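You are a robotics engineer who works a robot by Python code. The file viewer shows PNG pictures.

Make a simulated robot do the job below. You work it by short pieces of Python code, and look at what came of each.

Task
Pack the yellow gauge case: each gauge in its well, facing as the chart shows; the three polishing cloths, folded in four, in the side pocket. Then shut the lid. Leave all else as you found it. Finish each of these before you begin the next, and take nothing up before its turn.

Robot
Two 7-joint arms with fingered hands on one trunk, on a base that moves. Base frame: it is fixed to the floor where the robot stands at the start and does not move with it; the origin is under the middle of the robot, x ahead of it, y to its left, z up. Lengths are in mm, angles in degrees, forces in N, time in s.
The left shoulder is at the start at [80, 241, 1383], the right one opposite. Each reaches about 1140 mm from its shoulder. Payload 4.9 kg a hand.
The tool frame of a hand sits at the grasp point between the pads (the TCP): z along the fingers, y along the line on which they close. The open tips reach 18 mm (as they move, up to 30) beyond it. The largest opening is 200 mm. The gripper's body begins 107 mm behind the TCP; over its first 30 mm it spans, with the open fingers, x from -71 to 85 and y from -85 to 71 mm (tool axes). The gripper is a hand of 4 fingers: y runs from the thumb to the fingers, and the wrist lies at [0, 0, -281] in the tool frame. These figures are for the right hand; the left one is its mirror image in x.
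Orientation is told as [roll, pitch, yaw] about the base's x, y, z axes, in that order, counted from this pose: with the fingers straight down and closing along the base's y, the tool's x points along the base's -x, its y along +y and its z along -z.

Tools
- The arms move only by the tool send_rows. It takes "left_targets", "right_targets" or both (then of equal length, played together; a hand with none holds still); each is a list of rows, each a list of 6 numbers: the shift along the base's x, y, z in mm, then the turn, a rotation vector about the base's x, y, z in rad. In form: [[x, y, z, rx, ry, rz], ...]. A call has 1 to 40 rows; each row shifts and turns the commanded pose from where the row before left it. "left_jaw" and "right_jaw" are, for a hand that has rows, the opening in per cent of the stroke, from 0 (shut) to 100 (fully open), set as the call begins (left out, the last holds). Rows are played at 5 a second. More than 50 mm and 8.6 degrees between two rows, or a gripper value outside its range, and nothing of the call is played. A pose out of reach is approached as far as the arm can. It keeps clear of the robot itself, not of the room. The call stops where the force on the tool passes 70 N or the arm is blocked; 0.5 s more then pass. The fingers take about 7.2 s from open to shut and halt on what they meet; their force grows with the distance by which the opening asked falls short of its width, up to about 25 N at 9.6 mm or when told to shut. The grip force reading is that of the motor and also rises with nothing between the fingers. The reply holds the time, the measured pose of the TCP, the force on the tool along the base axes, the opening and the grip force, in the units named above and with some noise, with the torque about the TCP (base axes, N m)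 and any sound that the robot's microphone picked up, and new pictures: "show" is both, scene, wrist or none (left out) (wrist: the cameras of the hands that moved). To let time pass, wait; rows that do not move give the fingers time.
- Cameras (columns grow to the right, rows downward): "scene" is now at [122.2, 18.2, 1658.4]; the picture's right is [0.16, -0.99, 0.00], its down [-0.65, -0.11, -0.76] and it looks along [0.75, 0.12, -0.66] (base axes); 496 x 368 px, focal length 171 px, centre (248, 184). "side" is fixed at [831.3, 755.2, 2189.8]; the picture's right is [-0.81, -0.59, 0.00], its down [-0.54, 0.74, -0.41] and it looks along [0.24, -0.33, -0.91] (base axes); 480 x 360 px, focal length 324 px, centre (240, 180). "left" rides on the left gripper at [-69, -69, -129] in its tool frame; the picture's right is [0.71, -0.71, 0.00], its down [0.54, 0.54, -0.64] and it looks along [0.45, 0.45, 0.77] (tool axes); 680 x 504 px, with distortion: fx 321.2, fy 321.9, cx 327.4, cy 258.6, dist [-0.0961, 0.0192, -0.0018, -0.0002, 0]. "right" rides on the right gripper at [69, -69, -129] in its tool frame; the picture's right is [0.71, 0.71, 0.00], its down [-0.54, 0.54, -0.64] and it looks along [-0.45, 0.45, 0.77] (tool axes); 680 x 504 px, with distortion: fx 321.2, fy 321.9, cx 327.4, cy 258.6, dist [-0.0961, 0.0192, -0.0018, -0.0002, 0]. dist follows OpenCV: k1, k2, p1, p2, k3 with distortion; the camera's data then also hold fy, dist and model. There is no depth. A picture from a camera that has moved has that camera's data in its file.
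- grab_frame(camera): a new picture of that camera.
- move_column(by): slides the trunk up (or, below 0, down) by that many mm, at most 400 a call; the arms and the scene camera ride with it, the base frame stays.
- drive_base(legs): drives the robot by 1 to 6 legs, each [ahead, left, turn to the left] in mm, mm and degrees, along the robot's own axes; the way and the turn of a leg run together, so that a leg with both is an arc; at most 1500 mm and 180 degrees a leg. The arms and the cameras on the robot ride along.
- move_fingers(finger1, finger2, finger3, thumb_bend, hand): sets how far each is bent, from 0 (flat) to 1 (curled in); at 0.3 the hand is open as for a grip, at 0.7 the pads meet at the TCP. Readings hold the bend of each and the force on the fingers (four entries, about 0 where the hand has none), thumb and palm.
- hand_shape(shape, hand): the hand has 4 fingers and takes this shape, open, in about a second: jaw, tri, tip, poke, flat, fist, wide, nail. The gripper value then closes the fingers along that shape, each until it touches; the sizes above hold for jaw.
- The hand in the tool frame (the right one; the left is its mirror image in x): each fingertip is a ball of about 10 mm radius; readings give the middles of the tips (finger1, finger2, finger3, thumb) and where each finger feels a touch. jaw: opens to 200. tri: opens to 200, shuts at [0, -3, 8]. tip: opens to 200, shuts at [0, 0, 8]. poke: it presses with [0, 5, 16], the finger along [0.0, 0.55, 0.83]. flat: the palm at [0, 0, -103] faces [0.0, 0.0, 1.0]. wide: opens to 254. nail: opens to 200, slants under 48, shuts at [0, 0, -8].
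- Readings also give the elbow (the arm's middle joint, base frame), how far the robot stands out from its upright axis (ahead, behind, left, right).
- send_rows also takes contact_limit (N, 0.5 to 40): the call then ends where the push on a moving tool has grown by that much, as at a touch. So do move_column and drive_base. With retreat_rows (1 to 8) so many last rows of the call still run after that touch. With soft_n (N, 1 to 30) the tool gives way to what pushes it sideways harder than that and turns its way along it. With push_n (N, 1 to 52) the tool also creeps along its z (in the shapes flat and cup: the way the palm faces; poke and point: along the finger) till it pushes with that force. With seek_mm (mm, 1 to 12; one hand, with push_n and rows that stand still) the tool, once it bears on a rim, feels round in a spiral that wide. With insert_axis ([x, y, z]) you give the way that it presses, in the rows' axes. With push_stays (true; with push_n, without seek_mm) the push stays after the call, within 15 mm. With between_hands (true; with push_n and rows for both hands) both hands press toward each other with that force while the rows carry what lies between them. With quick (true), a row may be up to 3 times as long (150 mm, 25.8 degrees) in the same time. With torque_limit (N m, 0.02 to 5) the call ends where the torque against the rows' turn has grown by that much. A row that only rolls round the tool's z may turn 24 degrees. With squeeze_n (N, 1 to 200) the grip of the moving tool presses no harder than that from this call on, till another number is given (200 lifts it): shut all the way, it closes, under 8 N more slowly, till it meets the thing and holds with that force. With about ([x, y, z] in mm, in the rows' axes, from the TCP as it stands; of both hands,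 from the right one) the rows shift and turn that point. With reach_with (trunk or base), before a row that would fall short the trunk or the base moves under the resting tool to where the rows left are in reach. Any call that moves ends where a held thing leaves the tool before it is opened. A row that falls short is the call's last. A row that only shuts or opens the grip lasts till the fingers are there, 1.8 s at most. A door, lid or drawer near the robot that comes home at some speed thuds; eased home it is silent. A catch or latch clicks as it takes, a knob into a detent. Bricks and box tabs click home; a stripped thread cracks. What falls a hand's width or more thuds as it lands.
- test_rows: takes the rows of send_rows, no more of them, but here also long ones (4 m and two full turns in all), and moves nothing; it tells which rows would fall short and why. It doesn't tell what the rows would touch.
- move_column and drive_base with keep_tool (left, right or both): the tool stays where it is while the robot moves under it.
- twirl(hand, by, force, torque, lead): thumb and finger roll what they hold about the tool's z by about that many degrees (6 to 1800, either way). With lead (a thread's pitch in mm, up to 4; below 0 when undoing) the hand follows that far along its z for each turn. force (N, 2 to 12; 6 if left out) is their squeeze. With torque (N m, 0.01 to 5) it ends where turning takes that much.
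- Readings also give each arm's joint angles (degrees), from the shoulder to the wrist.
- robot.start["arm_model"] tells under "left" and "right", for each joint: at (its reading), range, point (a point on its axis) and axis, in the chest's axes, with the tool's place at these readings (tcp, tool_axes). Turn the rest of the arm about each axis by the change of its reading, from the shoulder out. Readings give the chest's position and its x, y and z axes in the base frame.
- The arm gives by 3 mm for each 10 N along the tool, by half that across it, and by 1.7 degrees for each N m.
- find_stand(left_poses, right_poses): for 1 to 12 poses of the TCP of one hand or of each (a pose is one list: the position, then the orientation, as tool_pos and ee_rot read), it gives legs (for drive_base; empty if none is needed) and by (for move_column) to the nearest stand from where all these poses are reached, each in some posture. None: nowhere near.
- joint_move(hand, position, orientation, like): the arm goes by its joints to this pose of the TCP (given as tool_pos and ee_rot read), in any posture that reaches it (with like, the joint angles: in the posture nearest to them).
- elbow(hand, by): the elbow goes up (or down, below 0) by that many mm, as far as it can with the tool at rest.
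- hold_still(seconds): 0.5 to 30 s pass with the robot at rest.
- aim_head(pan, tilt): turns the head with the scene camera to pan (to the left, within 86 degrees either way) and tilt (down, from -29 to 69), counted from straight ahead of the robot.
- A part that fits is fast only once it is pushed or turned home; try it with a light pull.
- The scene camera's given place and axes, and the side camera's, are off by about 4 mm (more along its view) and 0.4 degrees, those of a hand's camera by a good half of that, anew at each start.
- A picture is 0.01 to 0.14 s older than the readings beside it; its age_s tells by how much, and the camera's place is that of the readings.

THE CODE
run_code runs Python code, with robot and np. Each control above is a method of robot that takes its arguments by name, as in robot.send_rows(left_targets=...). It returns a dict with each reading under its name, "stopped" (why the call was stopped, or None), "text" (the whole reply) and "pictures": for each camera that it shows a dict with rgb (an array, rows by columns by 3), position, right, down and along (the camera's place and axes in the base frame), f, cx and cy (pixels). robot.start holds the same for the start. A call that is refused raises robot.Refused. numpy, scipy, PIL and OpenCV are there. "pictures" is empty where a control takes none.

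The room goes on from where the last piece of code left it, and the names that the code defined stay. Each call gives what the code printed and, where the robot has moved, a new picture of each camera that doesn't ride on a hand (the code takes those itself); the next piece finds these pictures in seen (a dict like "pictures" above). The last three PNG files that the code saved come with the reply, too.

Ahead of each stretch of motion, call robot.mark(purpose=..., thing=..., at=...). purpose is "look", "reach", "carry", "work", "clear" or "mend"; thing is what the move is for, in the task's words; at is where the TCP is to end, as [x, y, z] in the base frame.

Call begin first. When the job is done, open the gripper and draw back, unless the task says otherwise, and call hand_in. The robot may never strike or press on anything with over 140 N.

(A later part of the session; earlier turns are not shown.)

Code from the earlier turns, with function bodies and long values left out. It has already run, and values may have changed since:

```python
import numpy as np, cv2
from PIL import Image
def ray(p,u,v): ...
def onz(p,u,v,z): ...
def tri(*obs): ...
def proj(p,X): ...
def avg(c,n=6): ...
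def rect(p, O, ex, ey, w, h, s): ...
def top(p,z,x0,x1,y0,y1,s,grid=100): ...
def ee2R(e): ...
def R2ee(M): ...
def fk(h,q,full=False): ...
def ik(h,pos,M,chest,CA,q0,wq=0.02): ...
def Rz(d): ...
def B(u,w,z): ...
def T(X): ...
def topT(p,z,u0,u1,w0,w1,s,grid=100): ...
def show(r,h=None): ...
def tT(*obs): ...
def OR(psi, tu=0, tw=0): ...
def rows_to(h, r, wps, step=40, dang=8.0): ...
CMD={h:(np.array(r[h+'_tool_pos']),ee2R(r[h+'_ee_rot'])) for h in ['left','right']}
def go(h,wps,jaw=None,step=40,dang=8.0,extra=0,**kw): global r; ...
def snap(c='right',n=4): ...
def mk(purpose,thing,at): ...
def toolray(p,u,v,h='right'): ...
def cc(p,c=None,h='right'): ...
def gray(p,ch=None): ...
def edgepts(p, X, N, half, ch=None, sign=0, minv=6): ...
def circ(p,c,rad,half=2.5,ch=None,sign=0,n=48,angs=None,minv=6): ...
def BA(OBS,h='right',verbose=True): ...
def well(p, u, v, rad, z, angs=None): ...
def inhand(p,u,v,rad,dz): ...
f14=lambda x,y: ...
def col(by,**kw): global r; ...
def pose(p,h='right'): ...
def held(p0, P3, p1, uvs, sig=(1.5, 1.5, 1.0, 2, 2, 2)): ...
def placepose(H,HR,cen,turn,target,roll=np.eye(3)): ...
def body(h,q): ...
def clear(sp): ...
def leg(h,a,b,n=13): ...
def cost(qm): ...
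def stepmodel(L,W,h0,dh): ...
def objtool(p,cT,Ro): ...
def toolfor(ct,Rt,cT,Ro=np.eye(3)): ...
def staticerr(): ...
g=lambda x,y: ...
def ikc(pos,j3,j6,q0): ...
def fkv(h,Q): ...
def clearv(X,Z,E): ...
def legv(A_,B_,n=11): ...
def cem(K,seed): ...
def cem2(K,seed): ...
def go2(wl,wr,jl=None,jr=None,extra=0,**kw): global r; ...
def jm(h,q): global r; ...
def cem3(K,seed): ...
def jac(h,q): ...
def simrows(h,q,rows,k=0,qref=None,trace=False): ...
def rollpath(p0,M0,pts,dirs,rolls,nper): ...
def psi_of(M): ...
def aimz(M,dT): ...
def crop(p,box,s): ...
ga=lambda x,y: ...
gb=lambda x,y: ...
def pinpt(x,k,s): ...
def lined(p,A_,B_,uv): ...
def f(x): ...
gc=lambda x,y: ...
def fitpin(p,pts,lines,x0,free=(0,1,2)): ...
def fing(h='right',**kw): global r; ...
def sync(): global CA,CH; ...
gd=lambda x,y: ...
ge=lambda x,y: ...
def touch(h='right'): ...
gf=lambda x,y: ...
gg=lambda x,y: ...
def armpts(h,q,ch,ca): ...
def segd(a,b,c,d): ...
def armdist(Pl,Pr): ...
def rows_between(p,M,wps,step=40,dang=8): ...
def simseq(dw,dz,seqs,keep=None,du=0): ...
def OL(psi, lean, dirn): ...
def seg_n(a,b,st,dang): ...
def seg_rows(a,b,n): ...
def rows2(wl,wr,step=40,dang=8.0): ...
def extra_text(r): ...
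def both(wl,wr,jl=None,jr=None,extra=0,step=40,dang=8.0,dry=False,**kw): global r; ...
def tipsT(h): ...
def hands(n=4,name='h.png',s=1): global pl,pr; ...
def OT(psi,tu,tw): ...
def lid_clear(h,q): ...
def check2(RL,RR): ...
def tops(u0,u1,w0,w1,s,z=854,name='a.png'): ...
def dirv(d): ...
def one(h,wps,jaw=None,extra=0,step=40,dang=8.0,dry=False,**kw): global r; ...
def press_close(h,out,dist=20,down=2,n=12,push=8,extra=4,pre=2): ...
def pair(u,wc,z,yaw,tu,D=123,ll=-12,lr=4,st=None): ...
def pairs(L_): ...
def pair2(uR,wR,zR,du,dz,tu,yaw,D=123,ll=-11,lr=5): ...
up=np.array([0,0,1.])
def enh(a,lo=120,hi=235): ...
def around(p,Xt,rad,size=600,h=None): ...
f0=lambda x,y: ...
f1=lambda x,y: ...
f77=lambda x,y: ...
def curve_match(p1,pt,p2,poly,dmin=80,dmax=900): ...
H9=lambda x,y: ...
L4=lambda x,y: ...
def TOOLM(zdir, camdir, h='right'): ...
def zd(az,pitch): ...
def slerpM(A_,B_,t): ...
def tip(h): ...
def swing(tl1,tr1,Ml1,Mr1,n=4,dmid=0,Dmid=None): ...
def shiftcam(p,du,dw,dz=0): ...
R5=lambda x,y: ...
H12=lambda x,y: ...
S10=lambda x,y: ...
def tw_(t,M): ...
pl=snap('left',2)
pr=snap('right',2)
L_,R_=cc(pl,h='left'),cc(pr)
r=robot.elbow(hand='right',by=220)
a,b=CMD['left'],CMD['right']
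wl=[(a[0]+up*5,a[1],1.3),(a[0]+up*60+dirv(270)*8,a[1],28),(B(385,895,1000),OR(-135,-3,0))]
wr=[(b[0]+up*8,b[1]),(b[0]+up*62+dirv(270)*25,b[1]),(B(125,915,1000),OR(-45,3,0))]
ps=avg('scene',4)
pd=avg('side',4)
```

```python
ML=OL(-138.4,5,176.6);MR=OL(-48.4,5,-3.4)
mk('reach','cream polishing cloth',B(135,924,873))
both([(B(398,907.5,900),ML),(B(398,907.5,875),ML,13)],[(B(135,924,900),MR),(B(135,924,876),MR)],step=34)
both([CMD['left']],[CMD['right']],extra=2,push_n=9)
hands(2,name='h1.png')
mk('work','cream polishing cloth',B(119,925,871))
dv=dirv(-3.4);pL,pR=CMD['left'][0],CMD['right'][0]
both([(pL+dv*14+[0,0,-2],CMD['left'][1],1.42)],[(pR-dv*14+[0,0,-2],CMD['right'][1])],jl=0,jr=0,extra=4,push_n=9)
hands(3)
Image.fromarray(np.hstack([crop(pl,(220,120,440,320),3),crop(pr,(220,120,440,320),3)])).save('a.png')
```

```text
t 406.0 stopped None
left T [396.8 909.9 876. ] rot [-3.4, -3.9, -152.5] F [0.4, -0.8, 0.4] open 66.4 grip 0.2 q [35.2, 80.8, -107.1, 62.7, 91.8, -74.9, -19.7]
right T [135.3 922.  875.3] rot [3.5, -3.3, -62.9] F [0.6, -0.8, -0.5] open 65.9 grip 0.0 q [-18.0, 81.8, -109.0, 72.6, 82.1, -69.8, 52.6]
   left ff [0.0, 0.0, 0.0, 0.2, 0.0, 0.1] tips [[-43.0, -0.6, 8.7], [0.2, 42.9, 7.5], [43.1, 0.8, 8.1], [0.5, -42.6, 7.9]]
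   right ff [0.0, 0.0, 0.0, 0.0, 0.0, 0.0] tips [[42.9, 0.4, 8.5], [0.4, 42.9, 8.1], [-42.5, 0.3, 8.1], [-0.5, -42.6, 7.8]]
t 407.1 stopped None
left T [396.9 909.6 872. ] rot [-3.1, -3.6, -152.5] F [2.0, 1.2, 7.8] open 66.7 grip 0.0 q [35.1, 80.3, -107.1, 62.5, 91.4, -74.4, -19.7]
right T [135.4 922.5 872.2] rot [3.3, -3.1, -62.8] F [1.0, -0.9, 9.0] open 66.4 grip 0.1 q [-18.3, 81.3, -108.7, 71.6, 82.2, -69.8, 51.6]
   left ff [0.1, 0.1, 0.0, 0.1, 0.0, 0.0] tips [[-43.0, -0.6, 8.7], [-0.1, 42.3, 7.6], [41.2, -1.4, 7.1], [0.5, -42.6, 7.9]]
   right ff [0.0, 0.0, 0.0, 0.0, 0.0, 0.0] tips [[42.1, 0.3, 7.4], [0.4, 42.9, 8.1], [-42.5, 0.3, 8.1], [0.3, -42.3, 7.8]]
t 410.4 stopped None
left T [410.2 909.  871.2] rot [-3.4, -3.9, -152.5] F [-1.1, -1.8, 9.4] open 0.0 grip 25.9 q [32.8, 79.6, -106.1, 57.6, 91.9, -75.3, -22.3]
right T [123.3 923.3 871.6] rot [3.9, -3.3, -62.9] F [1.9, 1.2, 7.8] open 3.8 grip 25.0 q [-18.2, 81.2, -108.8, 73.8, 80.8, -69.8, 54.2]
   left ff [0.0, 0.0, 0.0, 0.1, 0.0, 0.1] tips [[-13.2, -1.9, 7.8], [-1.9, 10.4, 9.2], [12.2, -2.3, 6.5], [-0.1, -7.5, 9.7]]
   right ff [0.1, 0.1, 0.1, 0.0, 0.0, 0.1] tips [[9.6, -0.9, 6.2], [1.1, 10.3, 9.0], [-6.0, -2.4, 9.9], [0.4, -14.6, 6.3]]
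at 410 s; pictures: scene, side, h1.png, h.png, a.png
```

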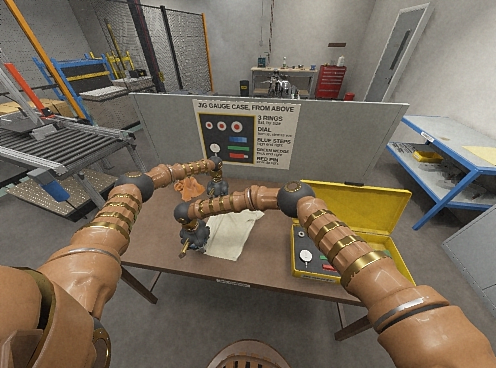

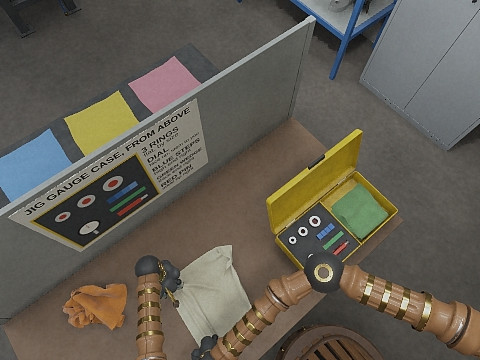

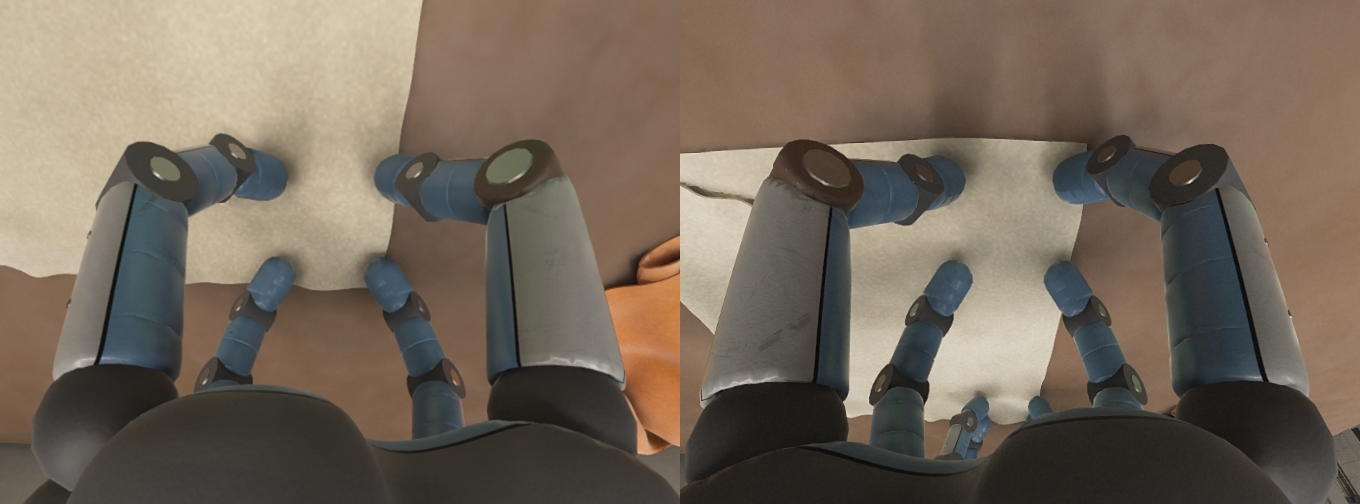

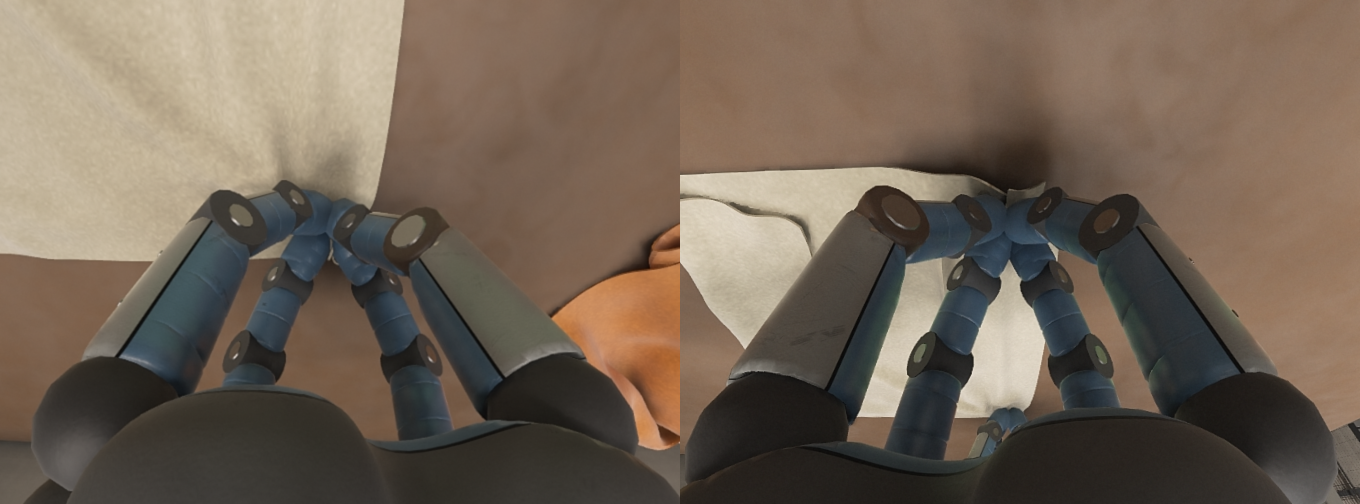

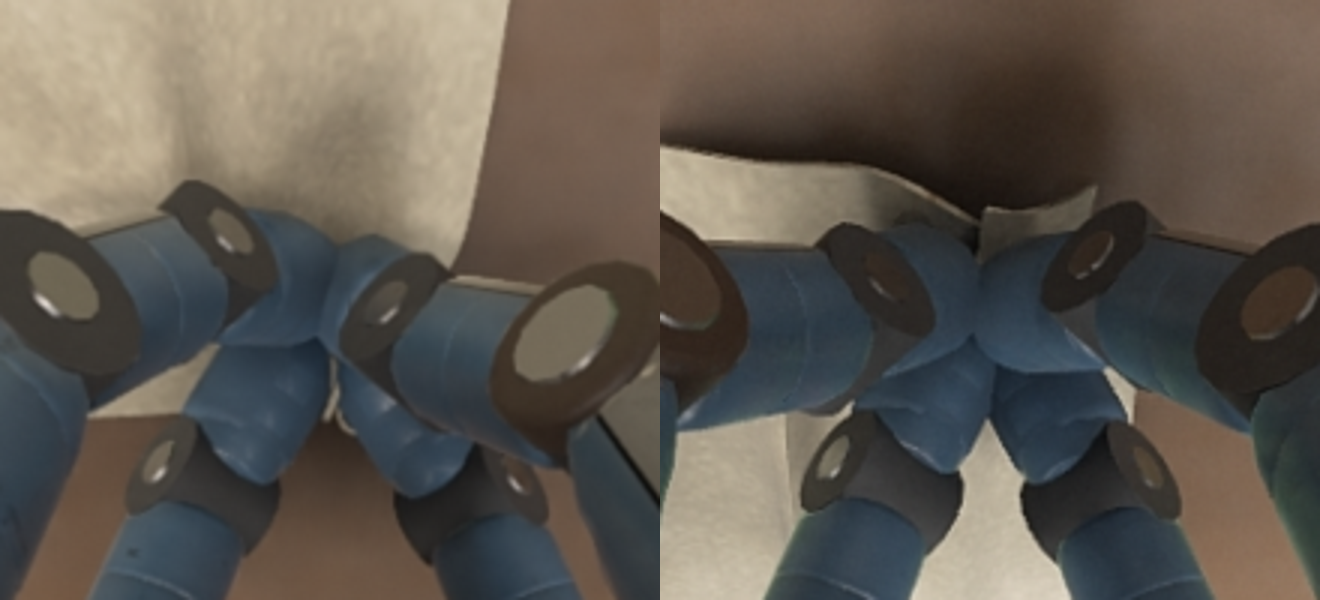

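```python
for h in ['left','right']: CMD[h]=(CMD[h][0]-up*2.7,CMD[h][1])
mk('work','cream polishing cloth',B(120,925,1230))
both([(B(410,909,884),ML,8),(B(411,909,915),ML,16)],[(B(123,923,884),MR),(B(122,923,915),MR)])
hands(2)
Image.fromarray(np.hstack([crop(pl,(220,120,440,320),3),crop(pr,(220,120,440,320),3)])).save('a.png')
```

```text
t 411.4 stopped stopped in row 3 (right hand): the held thing left the tool; the commanded pose is now the measured one
left T [410.1 909.2 894.5] rot [-3.5, -3.3, -152.5] F [0.1, -0.1, 0.0] open 0.0 grip 25.1 q [34.1, 81.3, -105.3, 60.9, 91.4, -76.7, -20.4]
right T [121.3 922.4 895.8] rot [3.6, -3.4, -62.9] F [-0.5, 0.3, 1.0] open 3.8 grip 20.0 q [-17.3, 82.7, -107.4, 76.1, 81.4, -71.9, 54.9]
   left ff [0.1, 0.1, 0.0, 0.0, 0.1, 0.1] tips [[-10.6, -0.8, 8.1], [-1.9, 10.4, 9.2], [10.9, -2.4, 5.9], [-0.1, -7.5, 9.7]]
   right ff [0.1, 0.1, 0.0, 0.0, 0.0, 0.0] tips [[6.6, -2.2, 4.6], [0.7, 9.0, 11.4], [-5.7, -1.4, 10.6], [0.2, -13.0, 7.8]]
   ['stopped in row 3 (right hand): the held thing left the tool; the commanded pose is now the measured one']
at 411 s; pictures: scene, side, h.png, a.png
```

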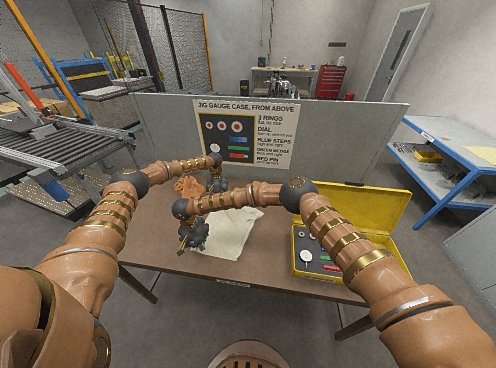

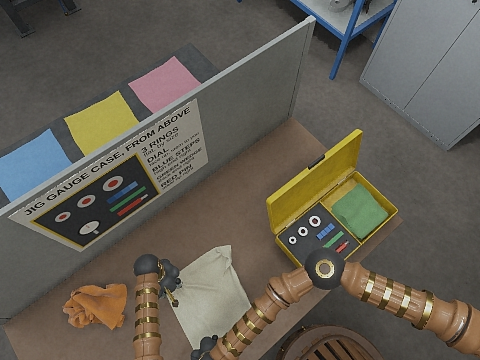

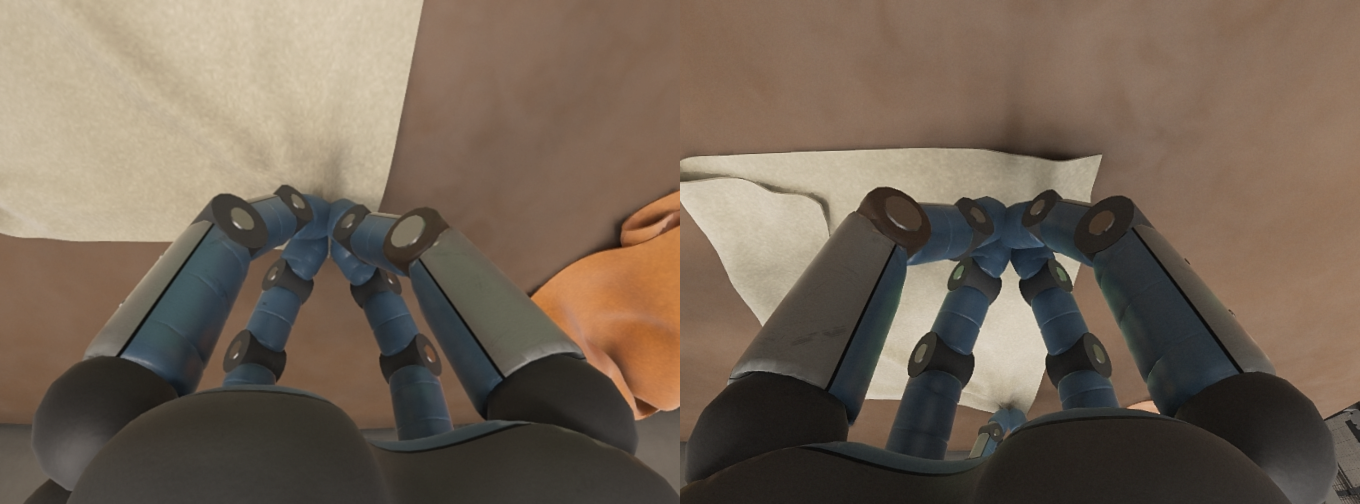

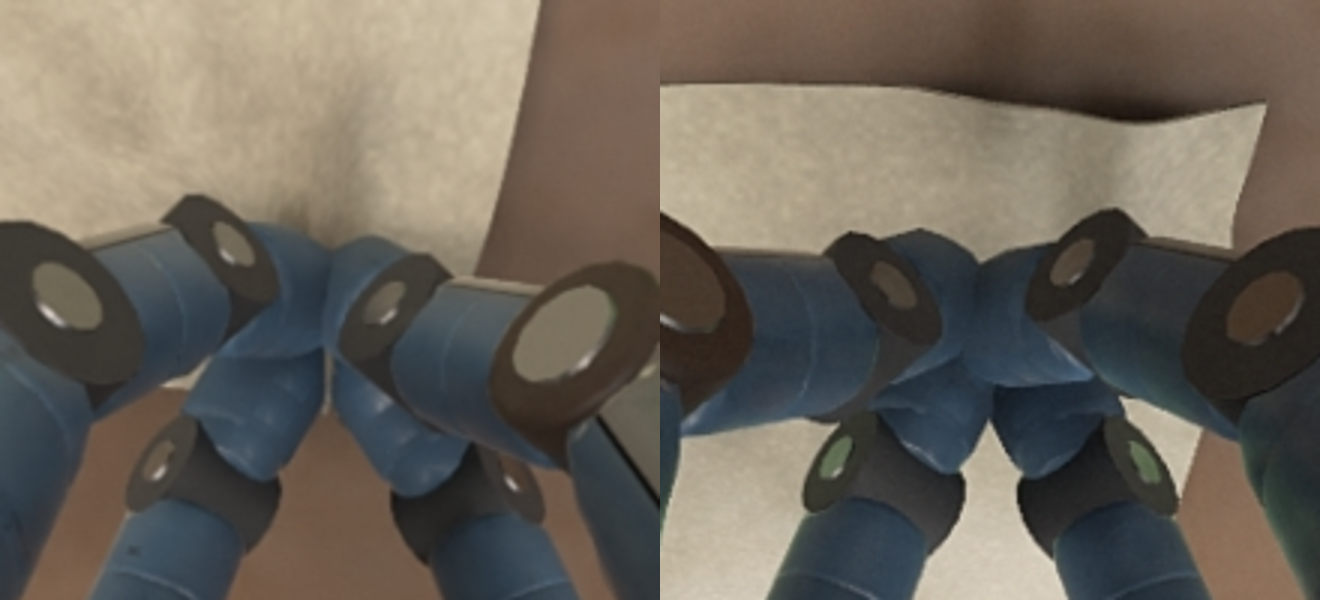

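```python
R_=cc(pr)
for pt in [(422,155),(412,195),(300,148),(240,148),(403,270)]: print(T(onz(R_,*pt,854)).round(1))
MR=OL(-48.4,6,-3.4)
mk('mend','cream polishing cloth',B(142,927,873))
one('right',[(B(142,927,893),MR,2.2)],jaw=42,extra=3)
pr=snap('right',2);Image.fromarray(topT(cc(pr),854,50,250,840,1020,4,50)).save('a.png')
```

```text
[ 97.4 975.7 854. ]
[123.2 973.2 854. ]
[ 89.7 909.8 854. ]
[ 87.4 877.8 854. ]
[188.8 974.7 854. ]
t 414.8 stopped None
right T [142.3 925.4 892.9] rot [4.5, -4.1, -63.0] F [1.0, 0.3, 0.3] open 83.7 grip 0.1 q [-17.8, 82.2, -107.1, 73.1, 80.6, -71.7, 52.8]
   ff [0.0, 0.0, 0.1, 0.1, 0.0, 0.0] tips [[52.0, 0.1, 8.0], [0.0, 51.7, 7.4], [-52.1, 0.3, 9.1], [0.3, -52.9, 8.6]] []
at 415 s; pictures: scene, side, a.png
```

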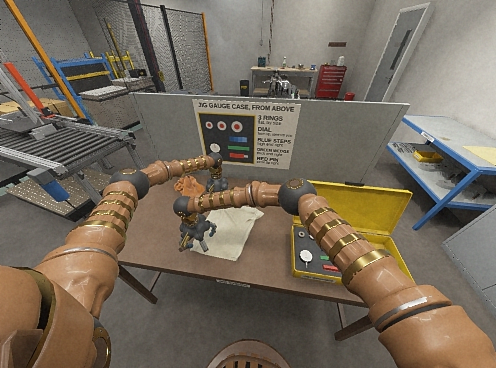

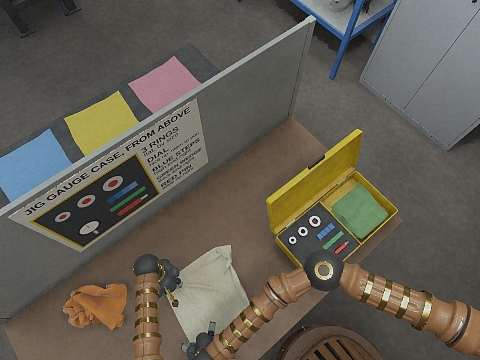

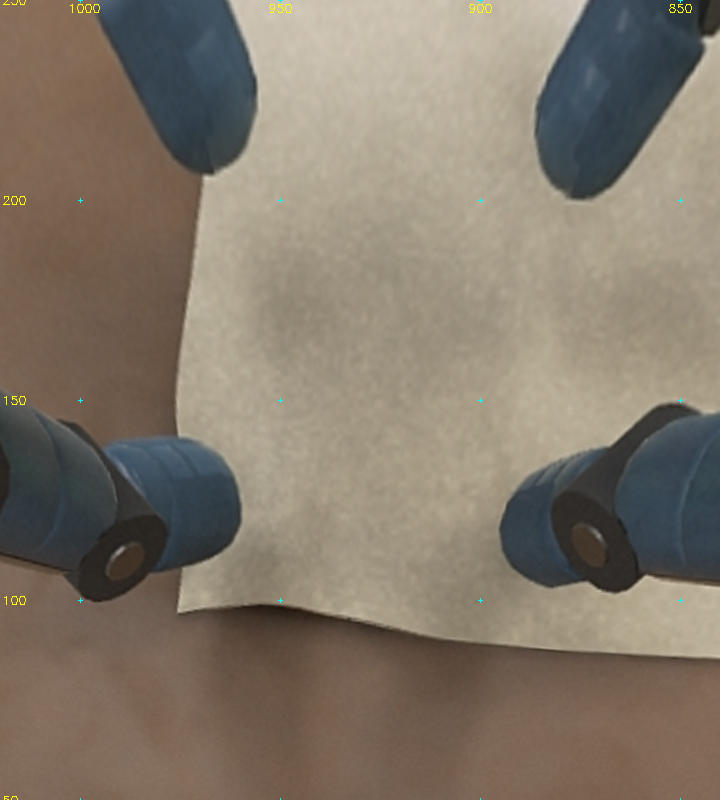

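```python
one('right',[(B(146,934,877),MR,9)])
press_close('right',176.6,dist=19,down=2.5,n=12,push=8,extra=4,pre=2)
hands(2)
Image.fromarray(np.hstack([crop(pl,(220,120,440,320),3),crop(pr,(220,120,440,320),3)])).save('a.png')
```

```text
t 415.7 stopped None
right T [145.5 932.6 876.9] rot [4.4, -4.1, -63.0] F [1.9, -0.9, 1.3] open 83.7 grip 0.0 q [-19.2, 80.7, -107.1, 69.9, 80.1, -71.1, 51.4]
   ff [0.0, 0.1, 0.0, 0.0, 0.0, 0.0] tips [[52.0, 0.1, 8.0], [0.0, 51.7, 7.4], [-52.1, 0.3, 9.1], [0.3, -52.9, 8.6]] []
t 416.7 stopped None
right T [146.2 932.  873.8] rot [4.2, -4.0, -63.0] F [1.4, -1.2, 7.3] open 83.8 grip 0.1 q [-19.3, 80.3, -107.0, 69.3, 80.1, -71.0, 51.0]
   ff [0.1, 0.0, 0.0, 0.0, 0.0, 0.1] tips [[52.0, 0.1, 8.0], [0.0, 51.7, 7.4], [-52.1, 0.3, 9.1], [0.3, -52.9, 8.6]] []
t 420.4 stopped None
right T [128.4 933.6 872.3] rot [4.7, -4.2, -63.1] F [1.8, 0.4, 7.8] open 2.2 grip 24.6 q [-19.2, 80.1, -107.0, 71.9, 78.5, -71.3, 54.0]
   ff [0.0, 0.0, 0.0, 0.0, 0.0, 0.0] tips [[11.6, 0.7, 6.9], [0.4, 8.3, 10.5], [-6.0, -2.1, 10.7], [-0.2, -13.5, 7.1]] []
at 420 s; pictures: scene, side, h.png, a.png
```

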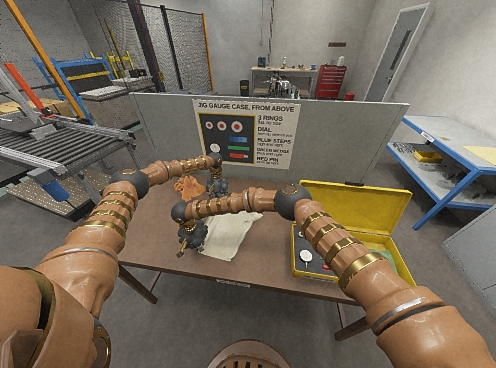

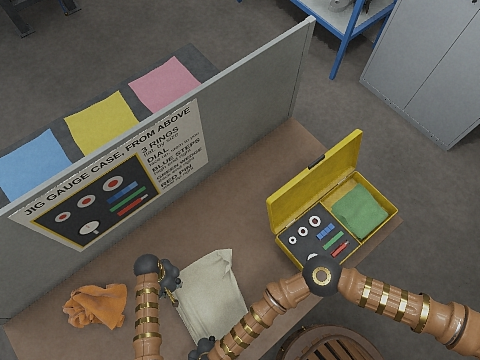

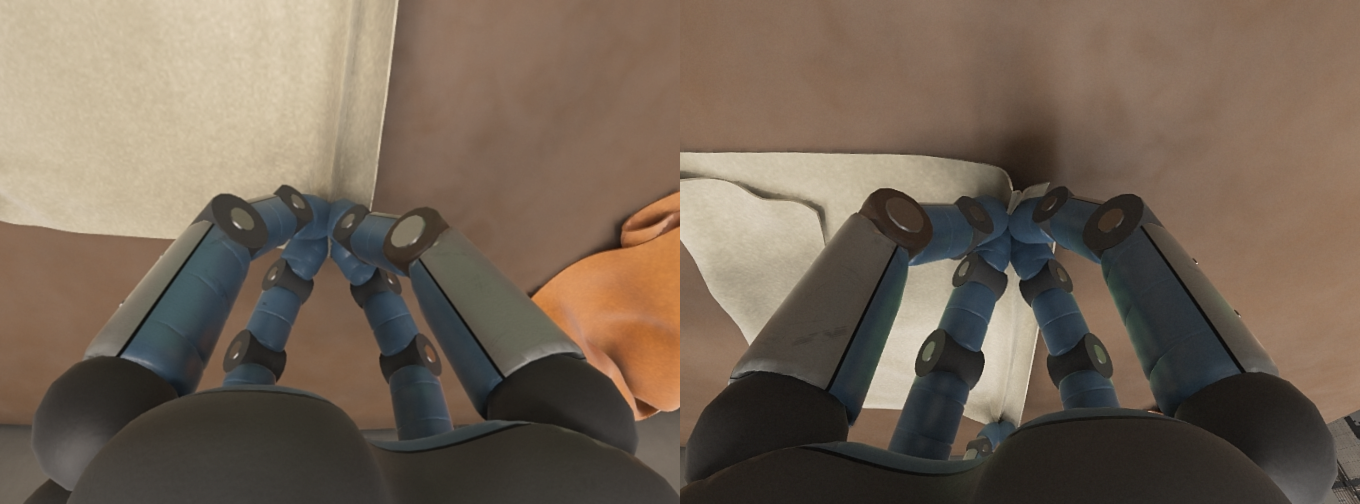

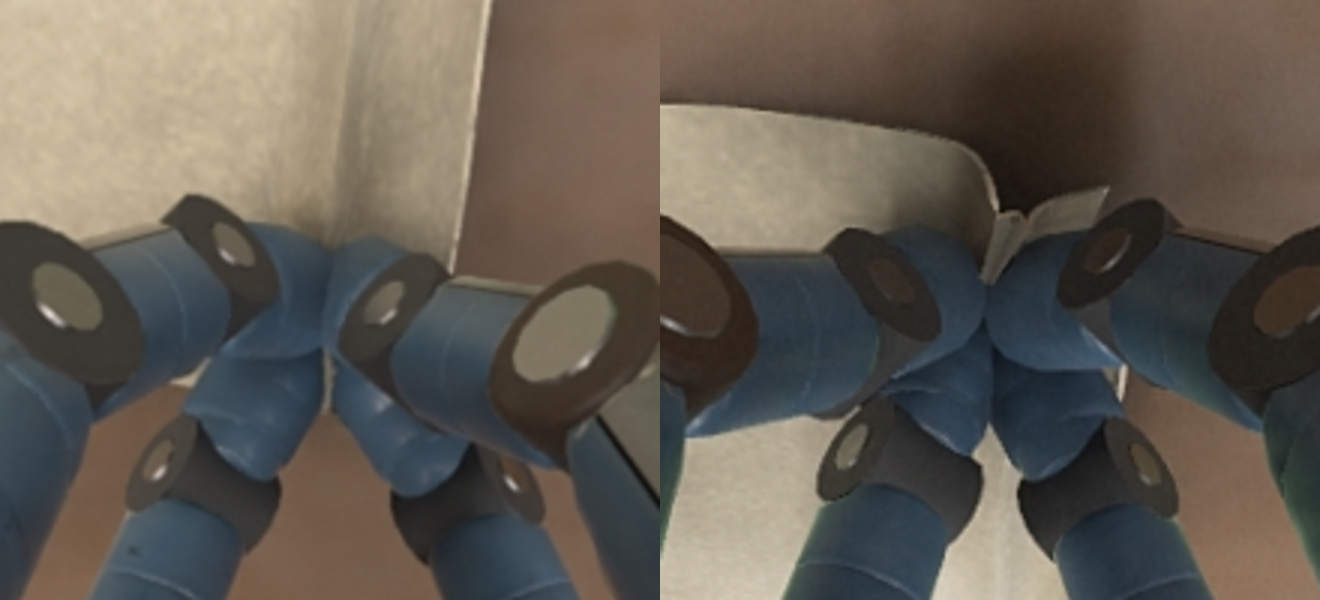

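```python
mk('work','cream polishing cloth',B(120,925,1230))
both([(B(409,909,897),ML,8),(B(406,907,950),ML,18)],[(B(129,933,888),MR),(B(128,928,950),MR)])
hands(2)
Image.fromarray(np.hstack([crop(pl,(220,120,440,320),3),crop(pr,(220,120,440,320),3)])).save('a.png')
```

```text
t 422.9 stopped None
left T [405.5 905.5 950.1] rot [-3.5, -3.4, -152.5] F [0.4, 1.1, -0.5] open 0.0 grip 25.4 q [36.1, 84.7, -102.6, 66.1, 92.1, -80.6, -17.8]
right T [126.7 927.9 949.2] rot [4.5, -4.1, -63.0] F [1.5, 1.5, -1.4] open 2.1 grip 24.5 q [-16.5, 85.1, -103.5, 78.3, 81.3, -76.5, 55.4]
   left ff [0.0, 0.0, 0.0, 0.1, 0.0, 0.0] tips [[-10.6, -0.8, 8.1], [-1.9, 10.4, 9.2], [10.9, -2.4, 5.9], [-0.1, -7.5, 9.7]]
   right ff [0.0, 0.1, 0.0, 0.1, 0.0, 0.0] tips [[12.0, 1.5, 6.9], [0.4, 8.3, 10.5], [-6.0, -2.1, 10.7], [-0.2, -13.5, 7.1]]
at 423 s; pictures: scene, side, h.png, a.png
```

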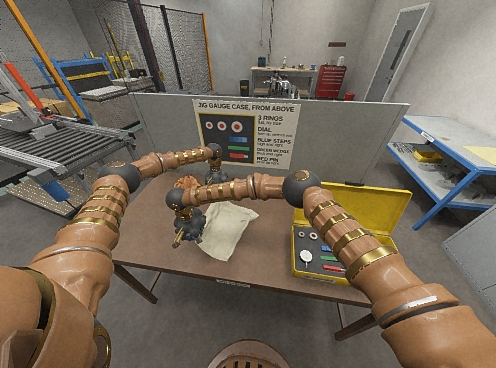

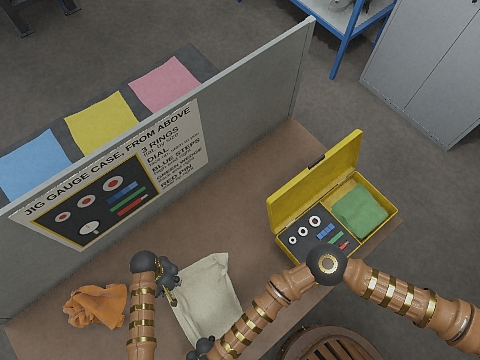

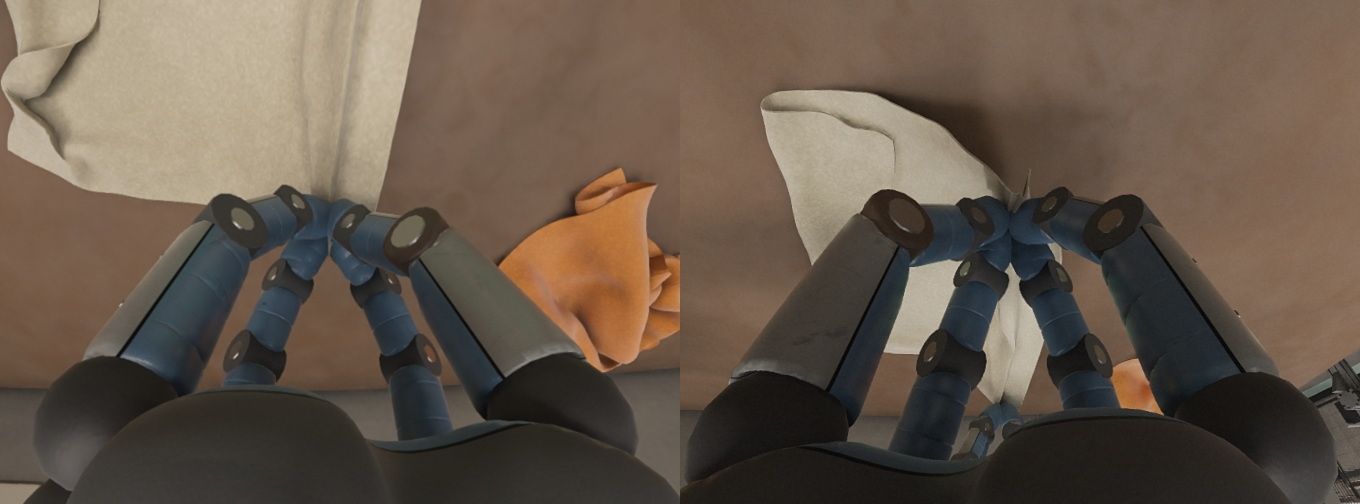

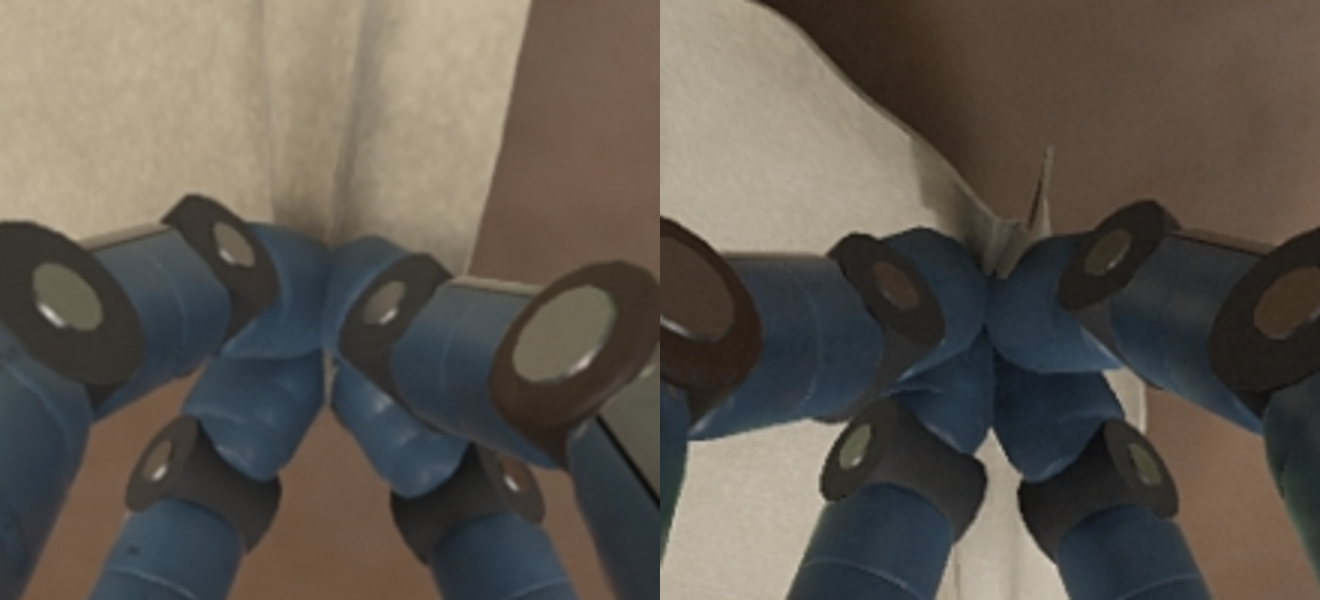

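```python
ML=OR(-135,-5,0);MR=OR(-45,5,3)
wl=[(B(385,890,1080),OR(-137,-5,0)),(B(365,900,1218),ML)];wr=[(B(106,900,1080),OR(-47,5,2)),(B(86,900,1218),MR)]
both(wl,wr,step=26,dry=True)
both(wl,wr,step=26,extra=3)
for _ in range(3):robot.grab_frame(camera='left')
hands(1)
ps=avg('scene',3);Image.fromarray(crop(ps,(150,110,290,280),6)).save('b.png')
```

```text
rows 12 min d 144 end L [ 42. 103. -91.  78. 105. -96.  -9.] R [ -9. 102. -88.  92.  96. -90.  57.] J4 range 68.0 78.0 81.0 92.0
lid L [349, 345, 343, 340, 337, 335, 337, 340, 344, 350, 357, 364]
lid R [268, 271, 275, 281, 287, 294, 303, 312, 322, 332, 343, 354]
['every row is in reach']
t 426.2 stopped None
left T [ 364.7  898.3 1217.7] rot [-3.5, -3.9, -149.3] F [0.0, 0.2, -0.6] open 0.0 grip 25.0 q [42.3, 103.3, -91.6, 77.8, 106.3, -95.2, -9.3]
right T [  85.4  900.  1217.2] rot [5.6, -1.4, -59.3] F [1.4, 0.3, 0.1] open 2.1 grip 25.2 q [-9.3, 102.8, -88.4, 92.0, 97.1, -89.1, 56.2]
   left ff [0.1, 0.0, 0.0, 0.1, 0.0, 0.0] tips [[-10.6, -0.8, 8.1], [-1.9, 10.4, 9.2], [10.9, -2.4, 5.9], [-0.1, -7.5, 9.7]]
   right ff [0.0, 0.1, 0.0, 0.0, 0.0, 0.0] tips [[12.0, 1.5, 6.9], [0.4, 8.3, 10.5], [-6.0, -2.1, 10.7], [-0.2, -13.5, 7.1]]
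at 428 s; pictures: scene, side, h.png, b.png
```

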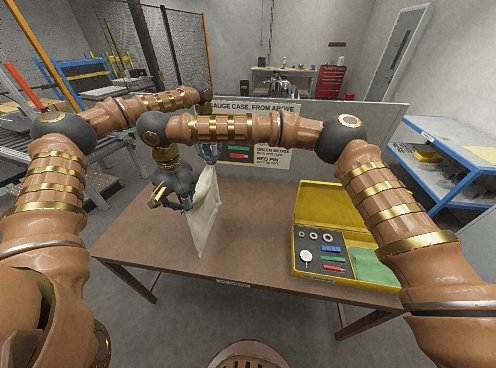

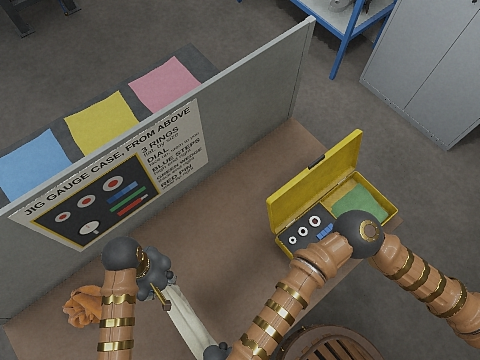

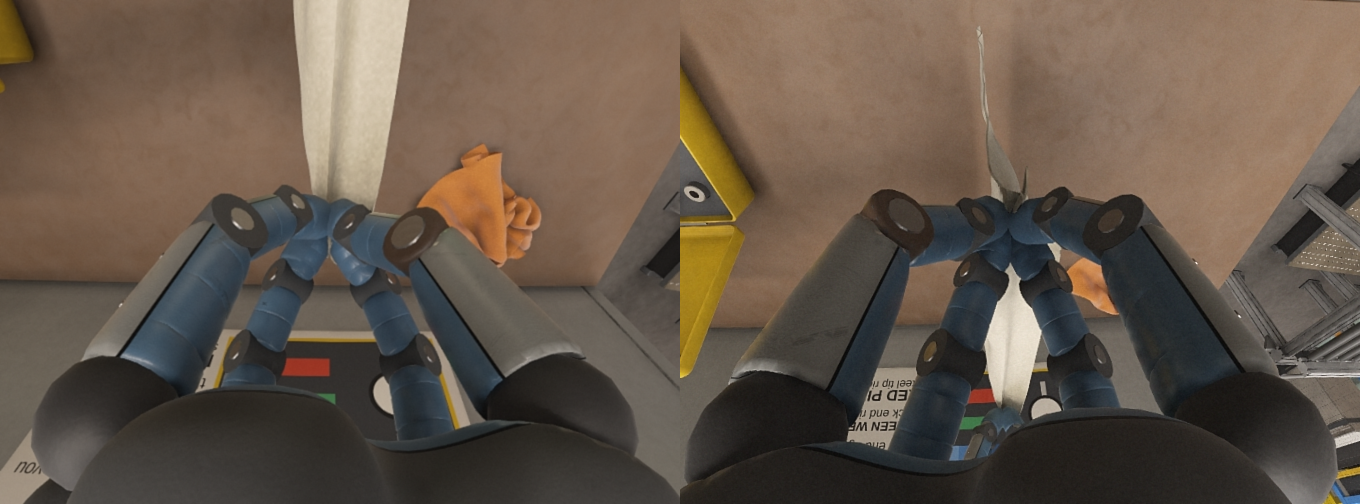

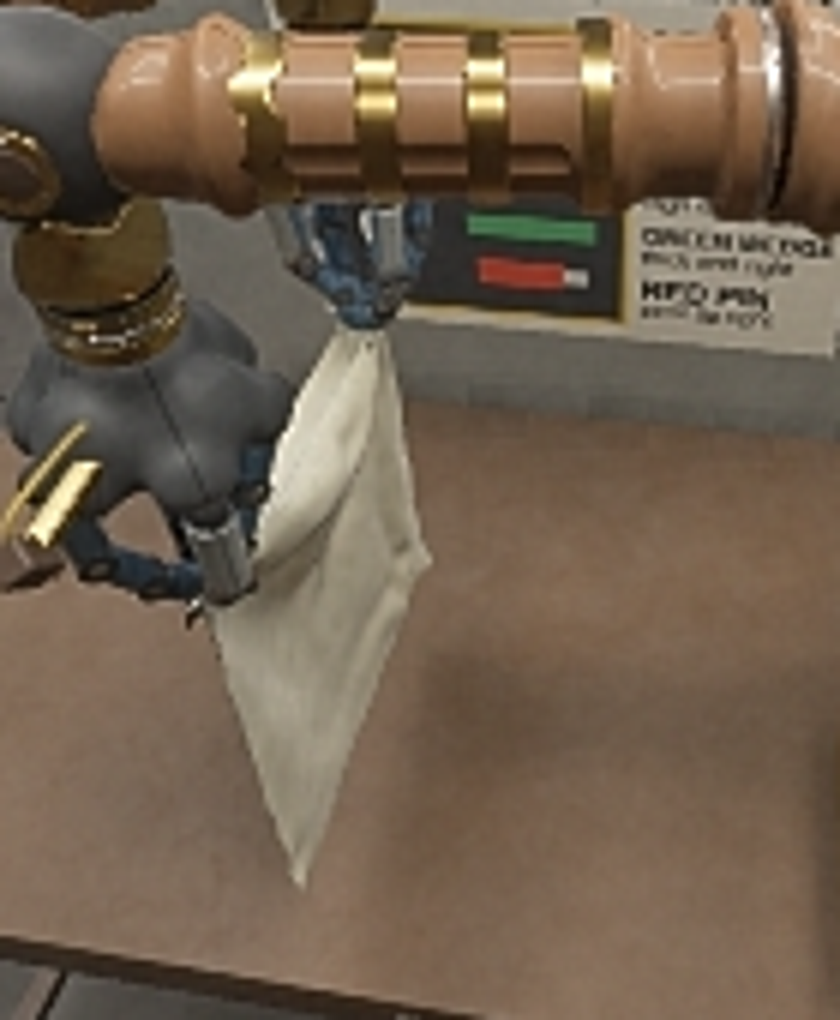

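```python
wl=[(B(365,872,1165),OR(-135,-5,3)),(B(365,720,1025),OR(-135,-5,6)),(B(365,680,1005),OR(-135,-5,4))]
wr=[(B(86,872,1165),OR(-45,5,4)),(B(86,720,1025),OR(-45,5,6)),(B(86,680,1005),OR(-45,5,4))]
both(wl,wr,step=26,dry=True)
both(wl,wr,step=26)
hands(3)
tops(0,480,620,960,1.8)
ps=avg('scene',4);pd=avg('side',4)
Image.fromarray(np.hstack([topT(ps,853,-20,500,560,1000,1.5,50),topT(pd,853,-20,500,560,1000,1.5,50)])).save('b.png')
```

```text
rows 13 min d 180 end L [  20.   90. -103.   73.   95.  -84.    8.] R [  18.   91. -104.  122.   77.  -75.   60.] J4 range 73.0 80.0 94.0 122.0
lid L [348, 334, 320, 298, 276, 255, 235, 214, 193, 171, 150, 132, 114]
lid R [348, 338, 329, 320, 311, 303, 296, 289, 283, 278, 272, 258, 243]
['every row is in reach']
t 431.6 stopped None
left T [ 365.1  677.7 1004.6] rot [-6.3, -0.7, -149.6] F [2.2, 0.1, -0.7] open 0.0 grip 25.5 q [20.3, 89.6, -102.2, 73.6, 94.3, -84.2, 7.9]
right T [  86.2  680.  1003.7] rot [6.4, -0.9, -59.3] F [0.7, -0.8, -0.9] open 2.1 grip 25.0 q [17.8, 90.8, -104.0, 121.1, 76.8, -75.1, 60.1]
   left ff [0.0, 0.0, 0.0, 0.1, 0.0, 0.0] tips [[-10.6, -0.8, 8.1], [-1.9, 10.4, 9.2], [10.9, -2.4, 5.9], [-0.1, -7.5, 9.7]]
   right ff [0.1, 0.0, 0.0, 0.1, 0.0, 0.0] tips [[12.0, 1.5, 6.9], [0.4, 8.3, 10.5], [-6.0, -2.1, 10.7], [-0.2, -13.5, 7.1]]
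at 432 s; pictures: scene, side, h.png, a.png, b.png
```

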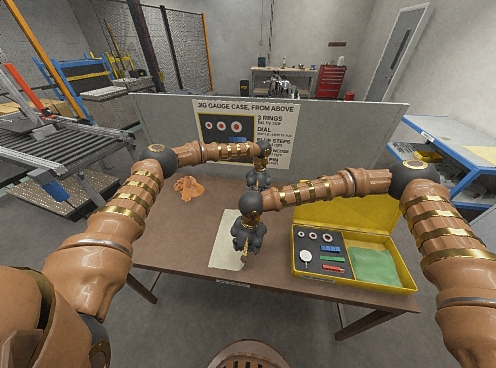

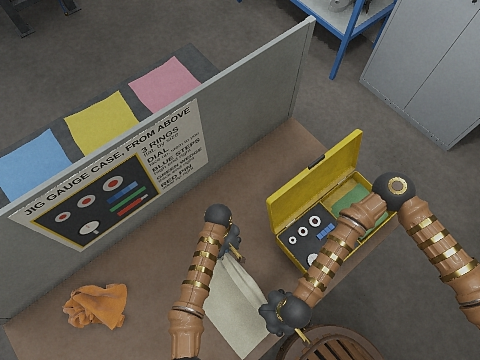

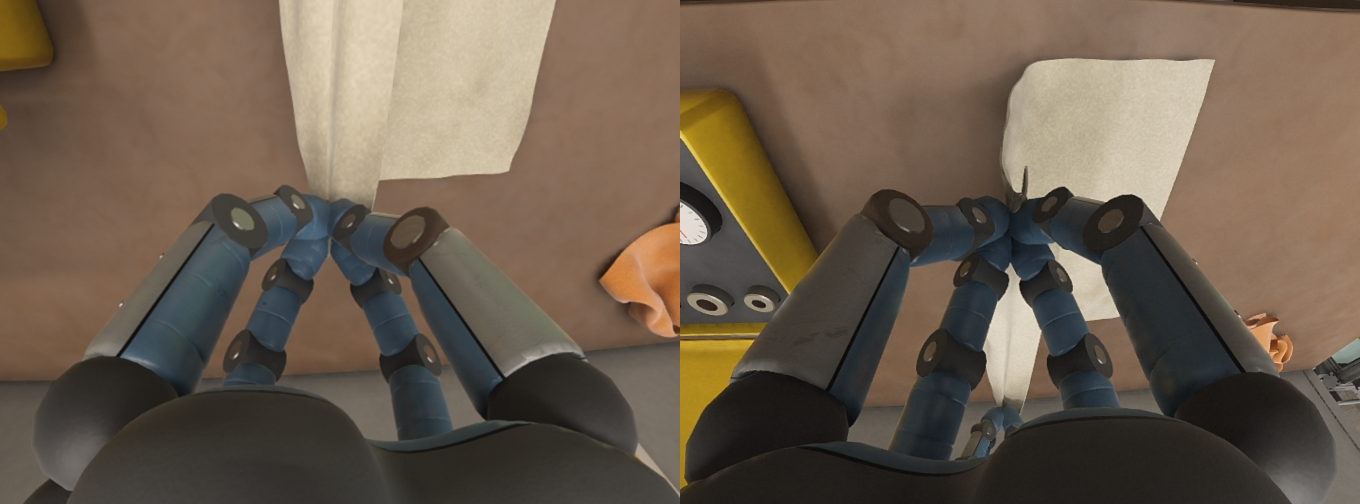

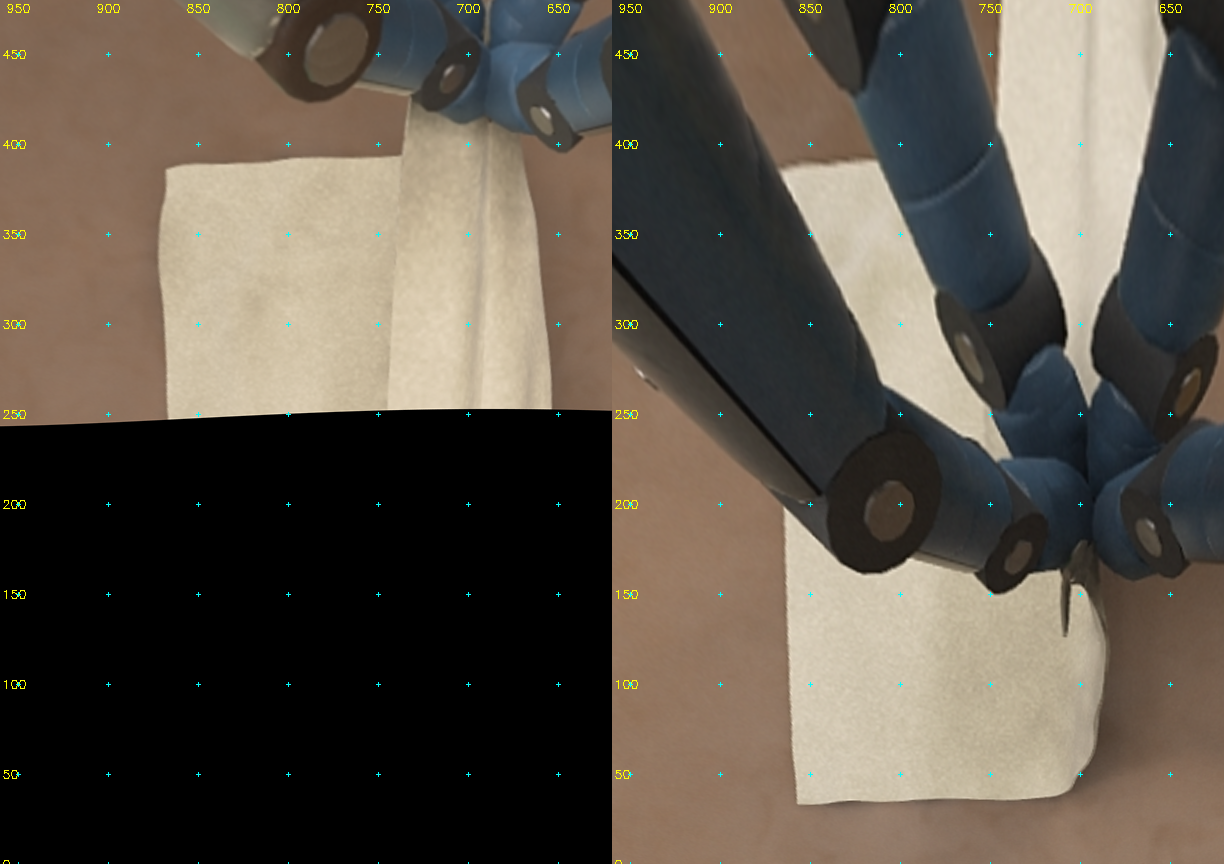

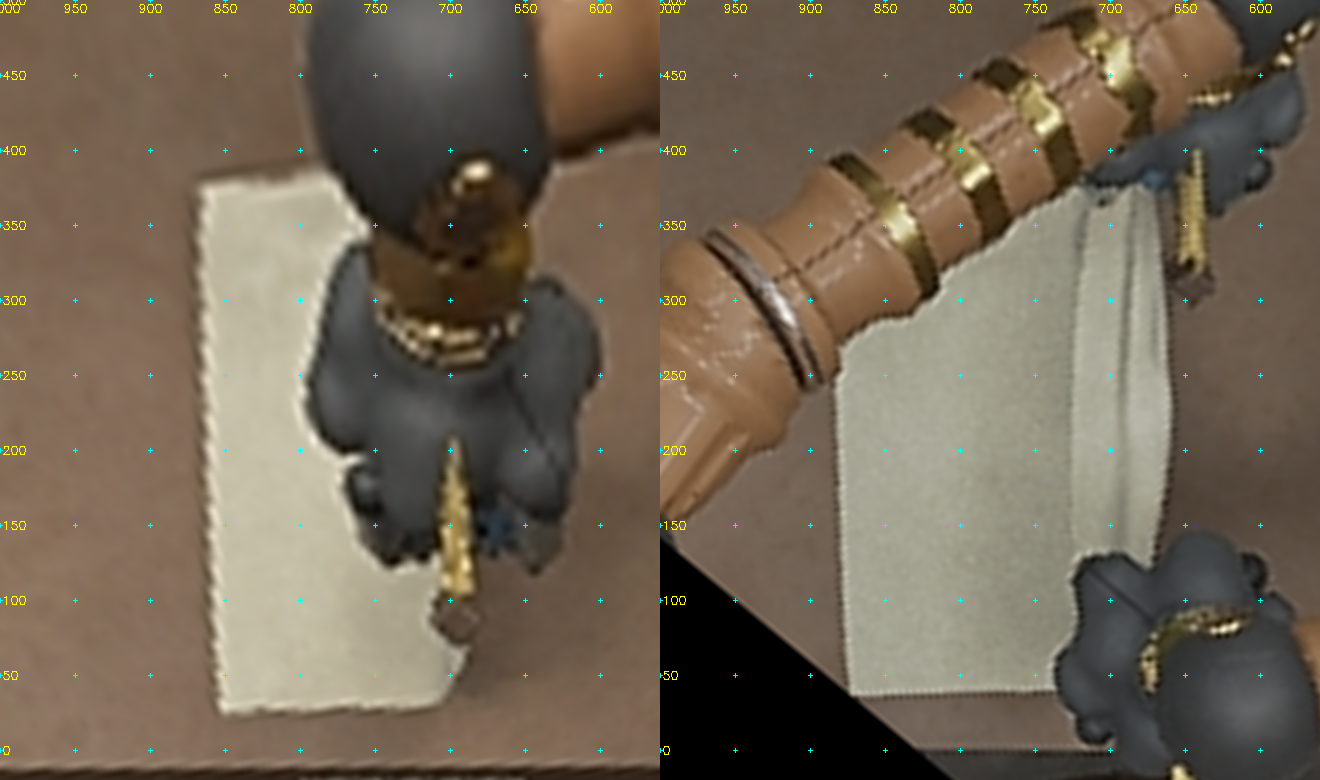

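```python
wl=[(B(361,760,978),OR(-134,-5,4)),(B(356,815,925),OR(-133,-5,8)),(B(354,828,895),OR(-133,-5,10)),(B(353,821,878),OR(-133,-5,10),9)]
wr=[(B(80,748,978),OR(-44,5,4)),(B(74,795,925),OR(-43,5,8)),(B(72,806,895),OR(-43,5,10)),(B(71,798,878),OR(-43,5,10))]
mk('work','cream polishing cloth',wr[-1][0])
both(wl,wr,step=22)
hands(3)
tops(0,480,620,960,1.8)
```

```text
t 434.9 stopped None
left T [352.8 818.7 878. ] rot [-10.3, 3.7, -147.8] F [0.9, 0.6, 0.9] open 0.0 grip 24.8 q [28.8, 83.5, -111.5, 74.1, 86.1, -78.0, 4.8]
right T [ 70.5 798.9 876.8] rot [10.7, 3.1, -57.1] F [2.5, 0.2, 0.9] open 2.1 grip 25.4 q [4.8, 79.2, -110.9, 106.4, 64.6, -65.5, 61.9]
   left ff [0.1, 0.1, 0.1, 0.1, 0.1, 0.0] tips [[-10.6, -0.8, 8.1], [-1.9, 10.4, 9.2], [10.9, -2.4, 5.9], [-0.1, -7.5, 9.7]]
   right ff [0.0, 0.1, 0.1, 0.1, 0.0, 0.0] tips [[12.0, 1.5, 6.9], [0.4, 8.3, 10.5], [-6.0, -2.1, 10.7], [-0.2, -13.5, 7.1]]
at 435 s; pictures: scene, side, h.png, a.png
```

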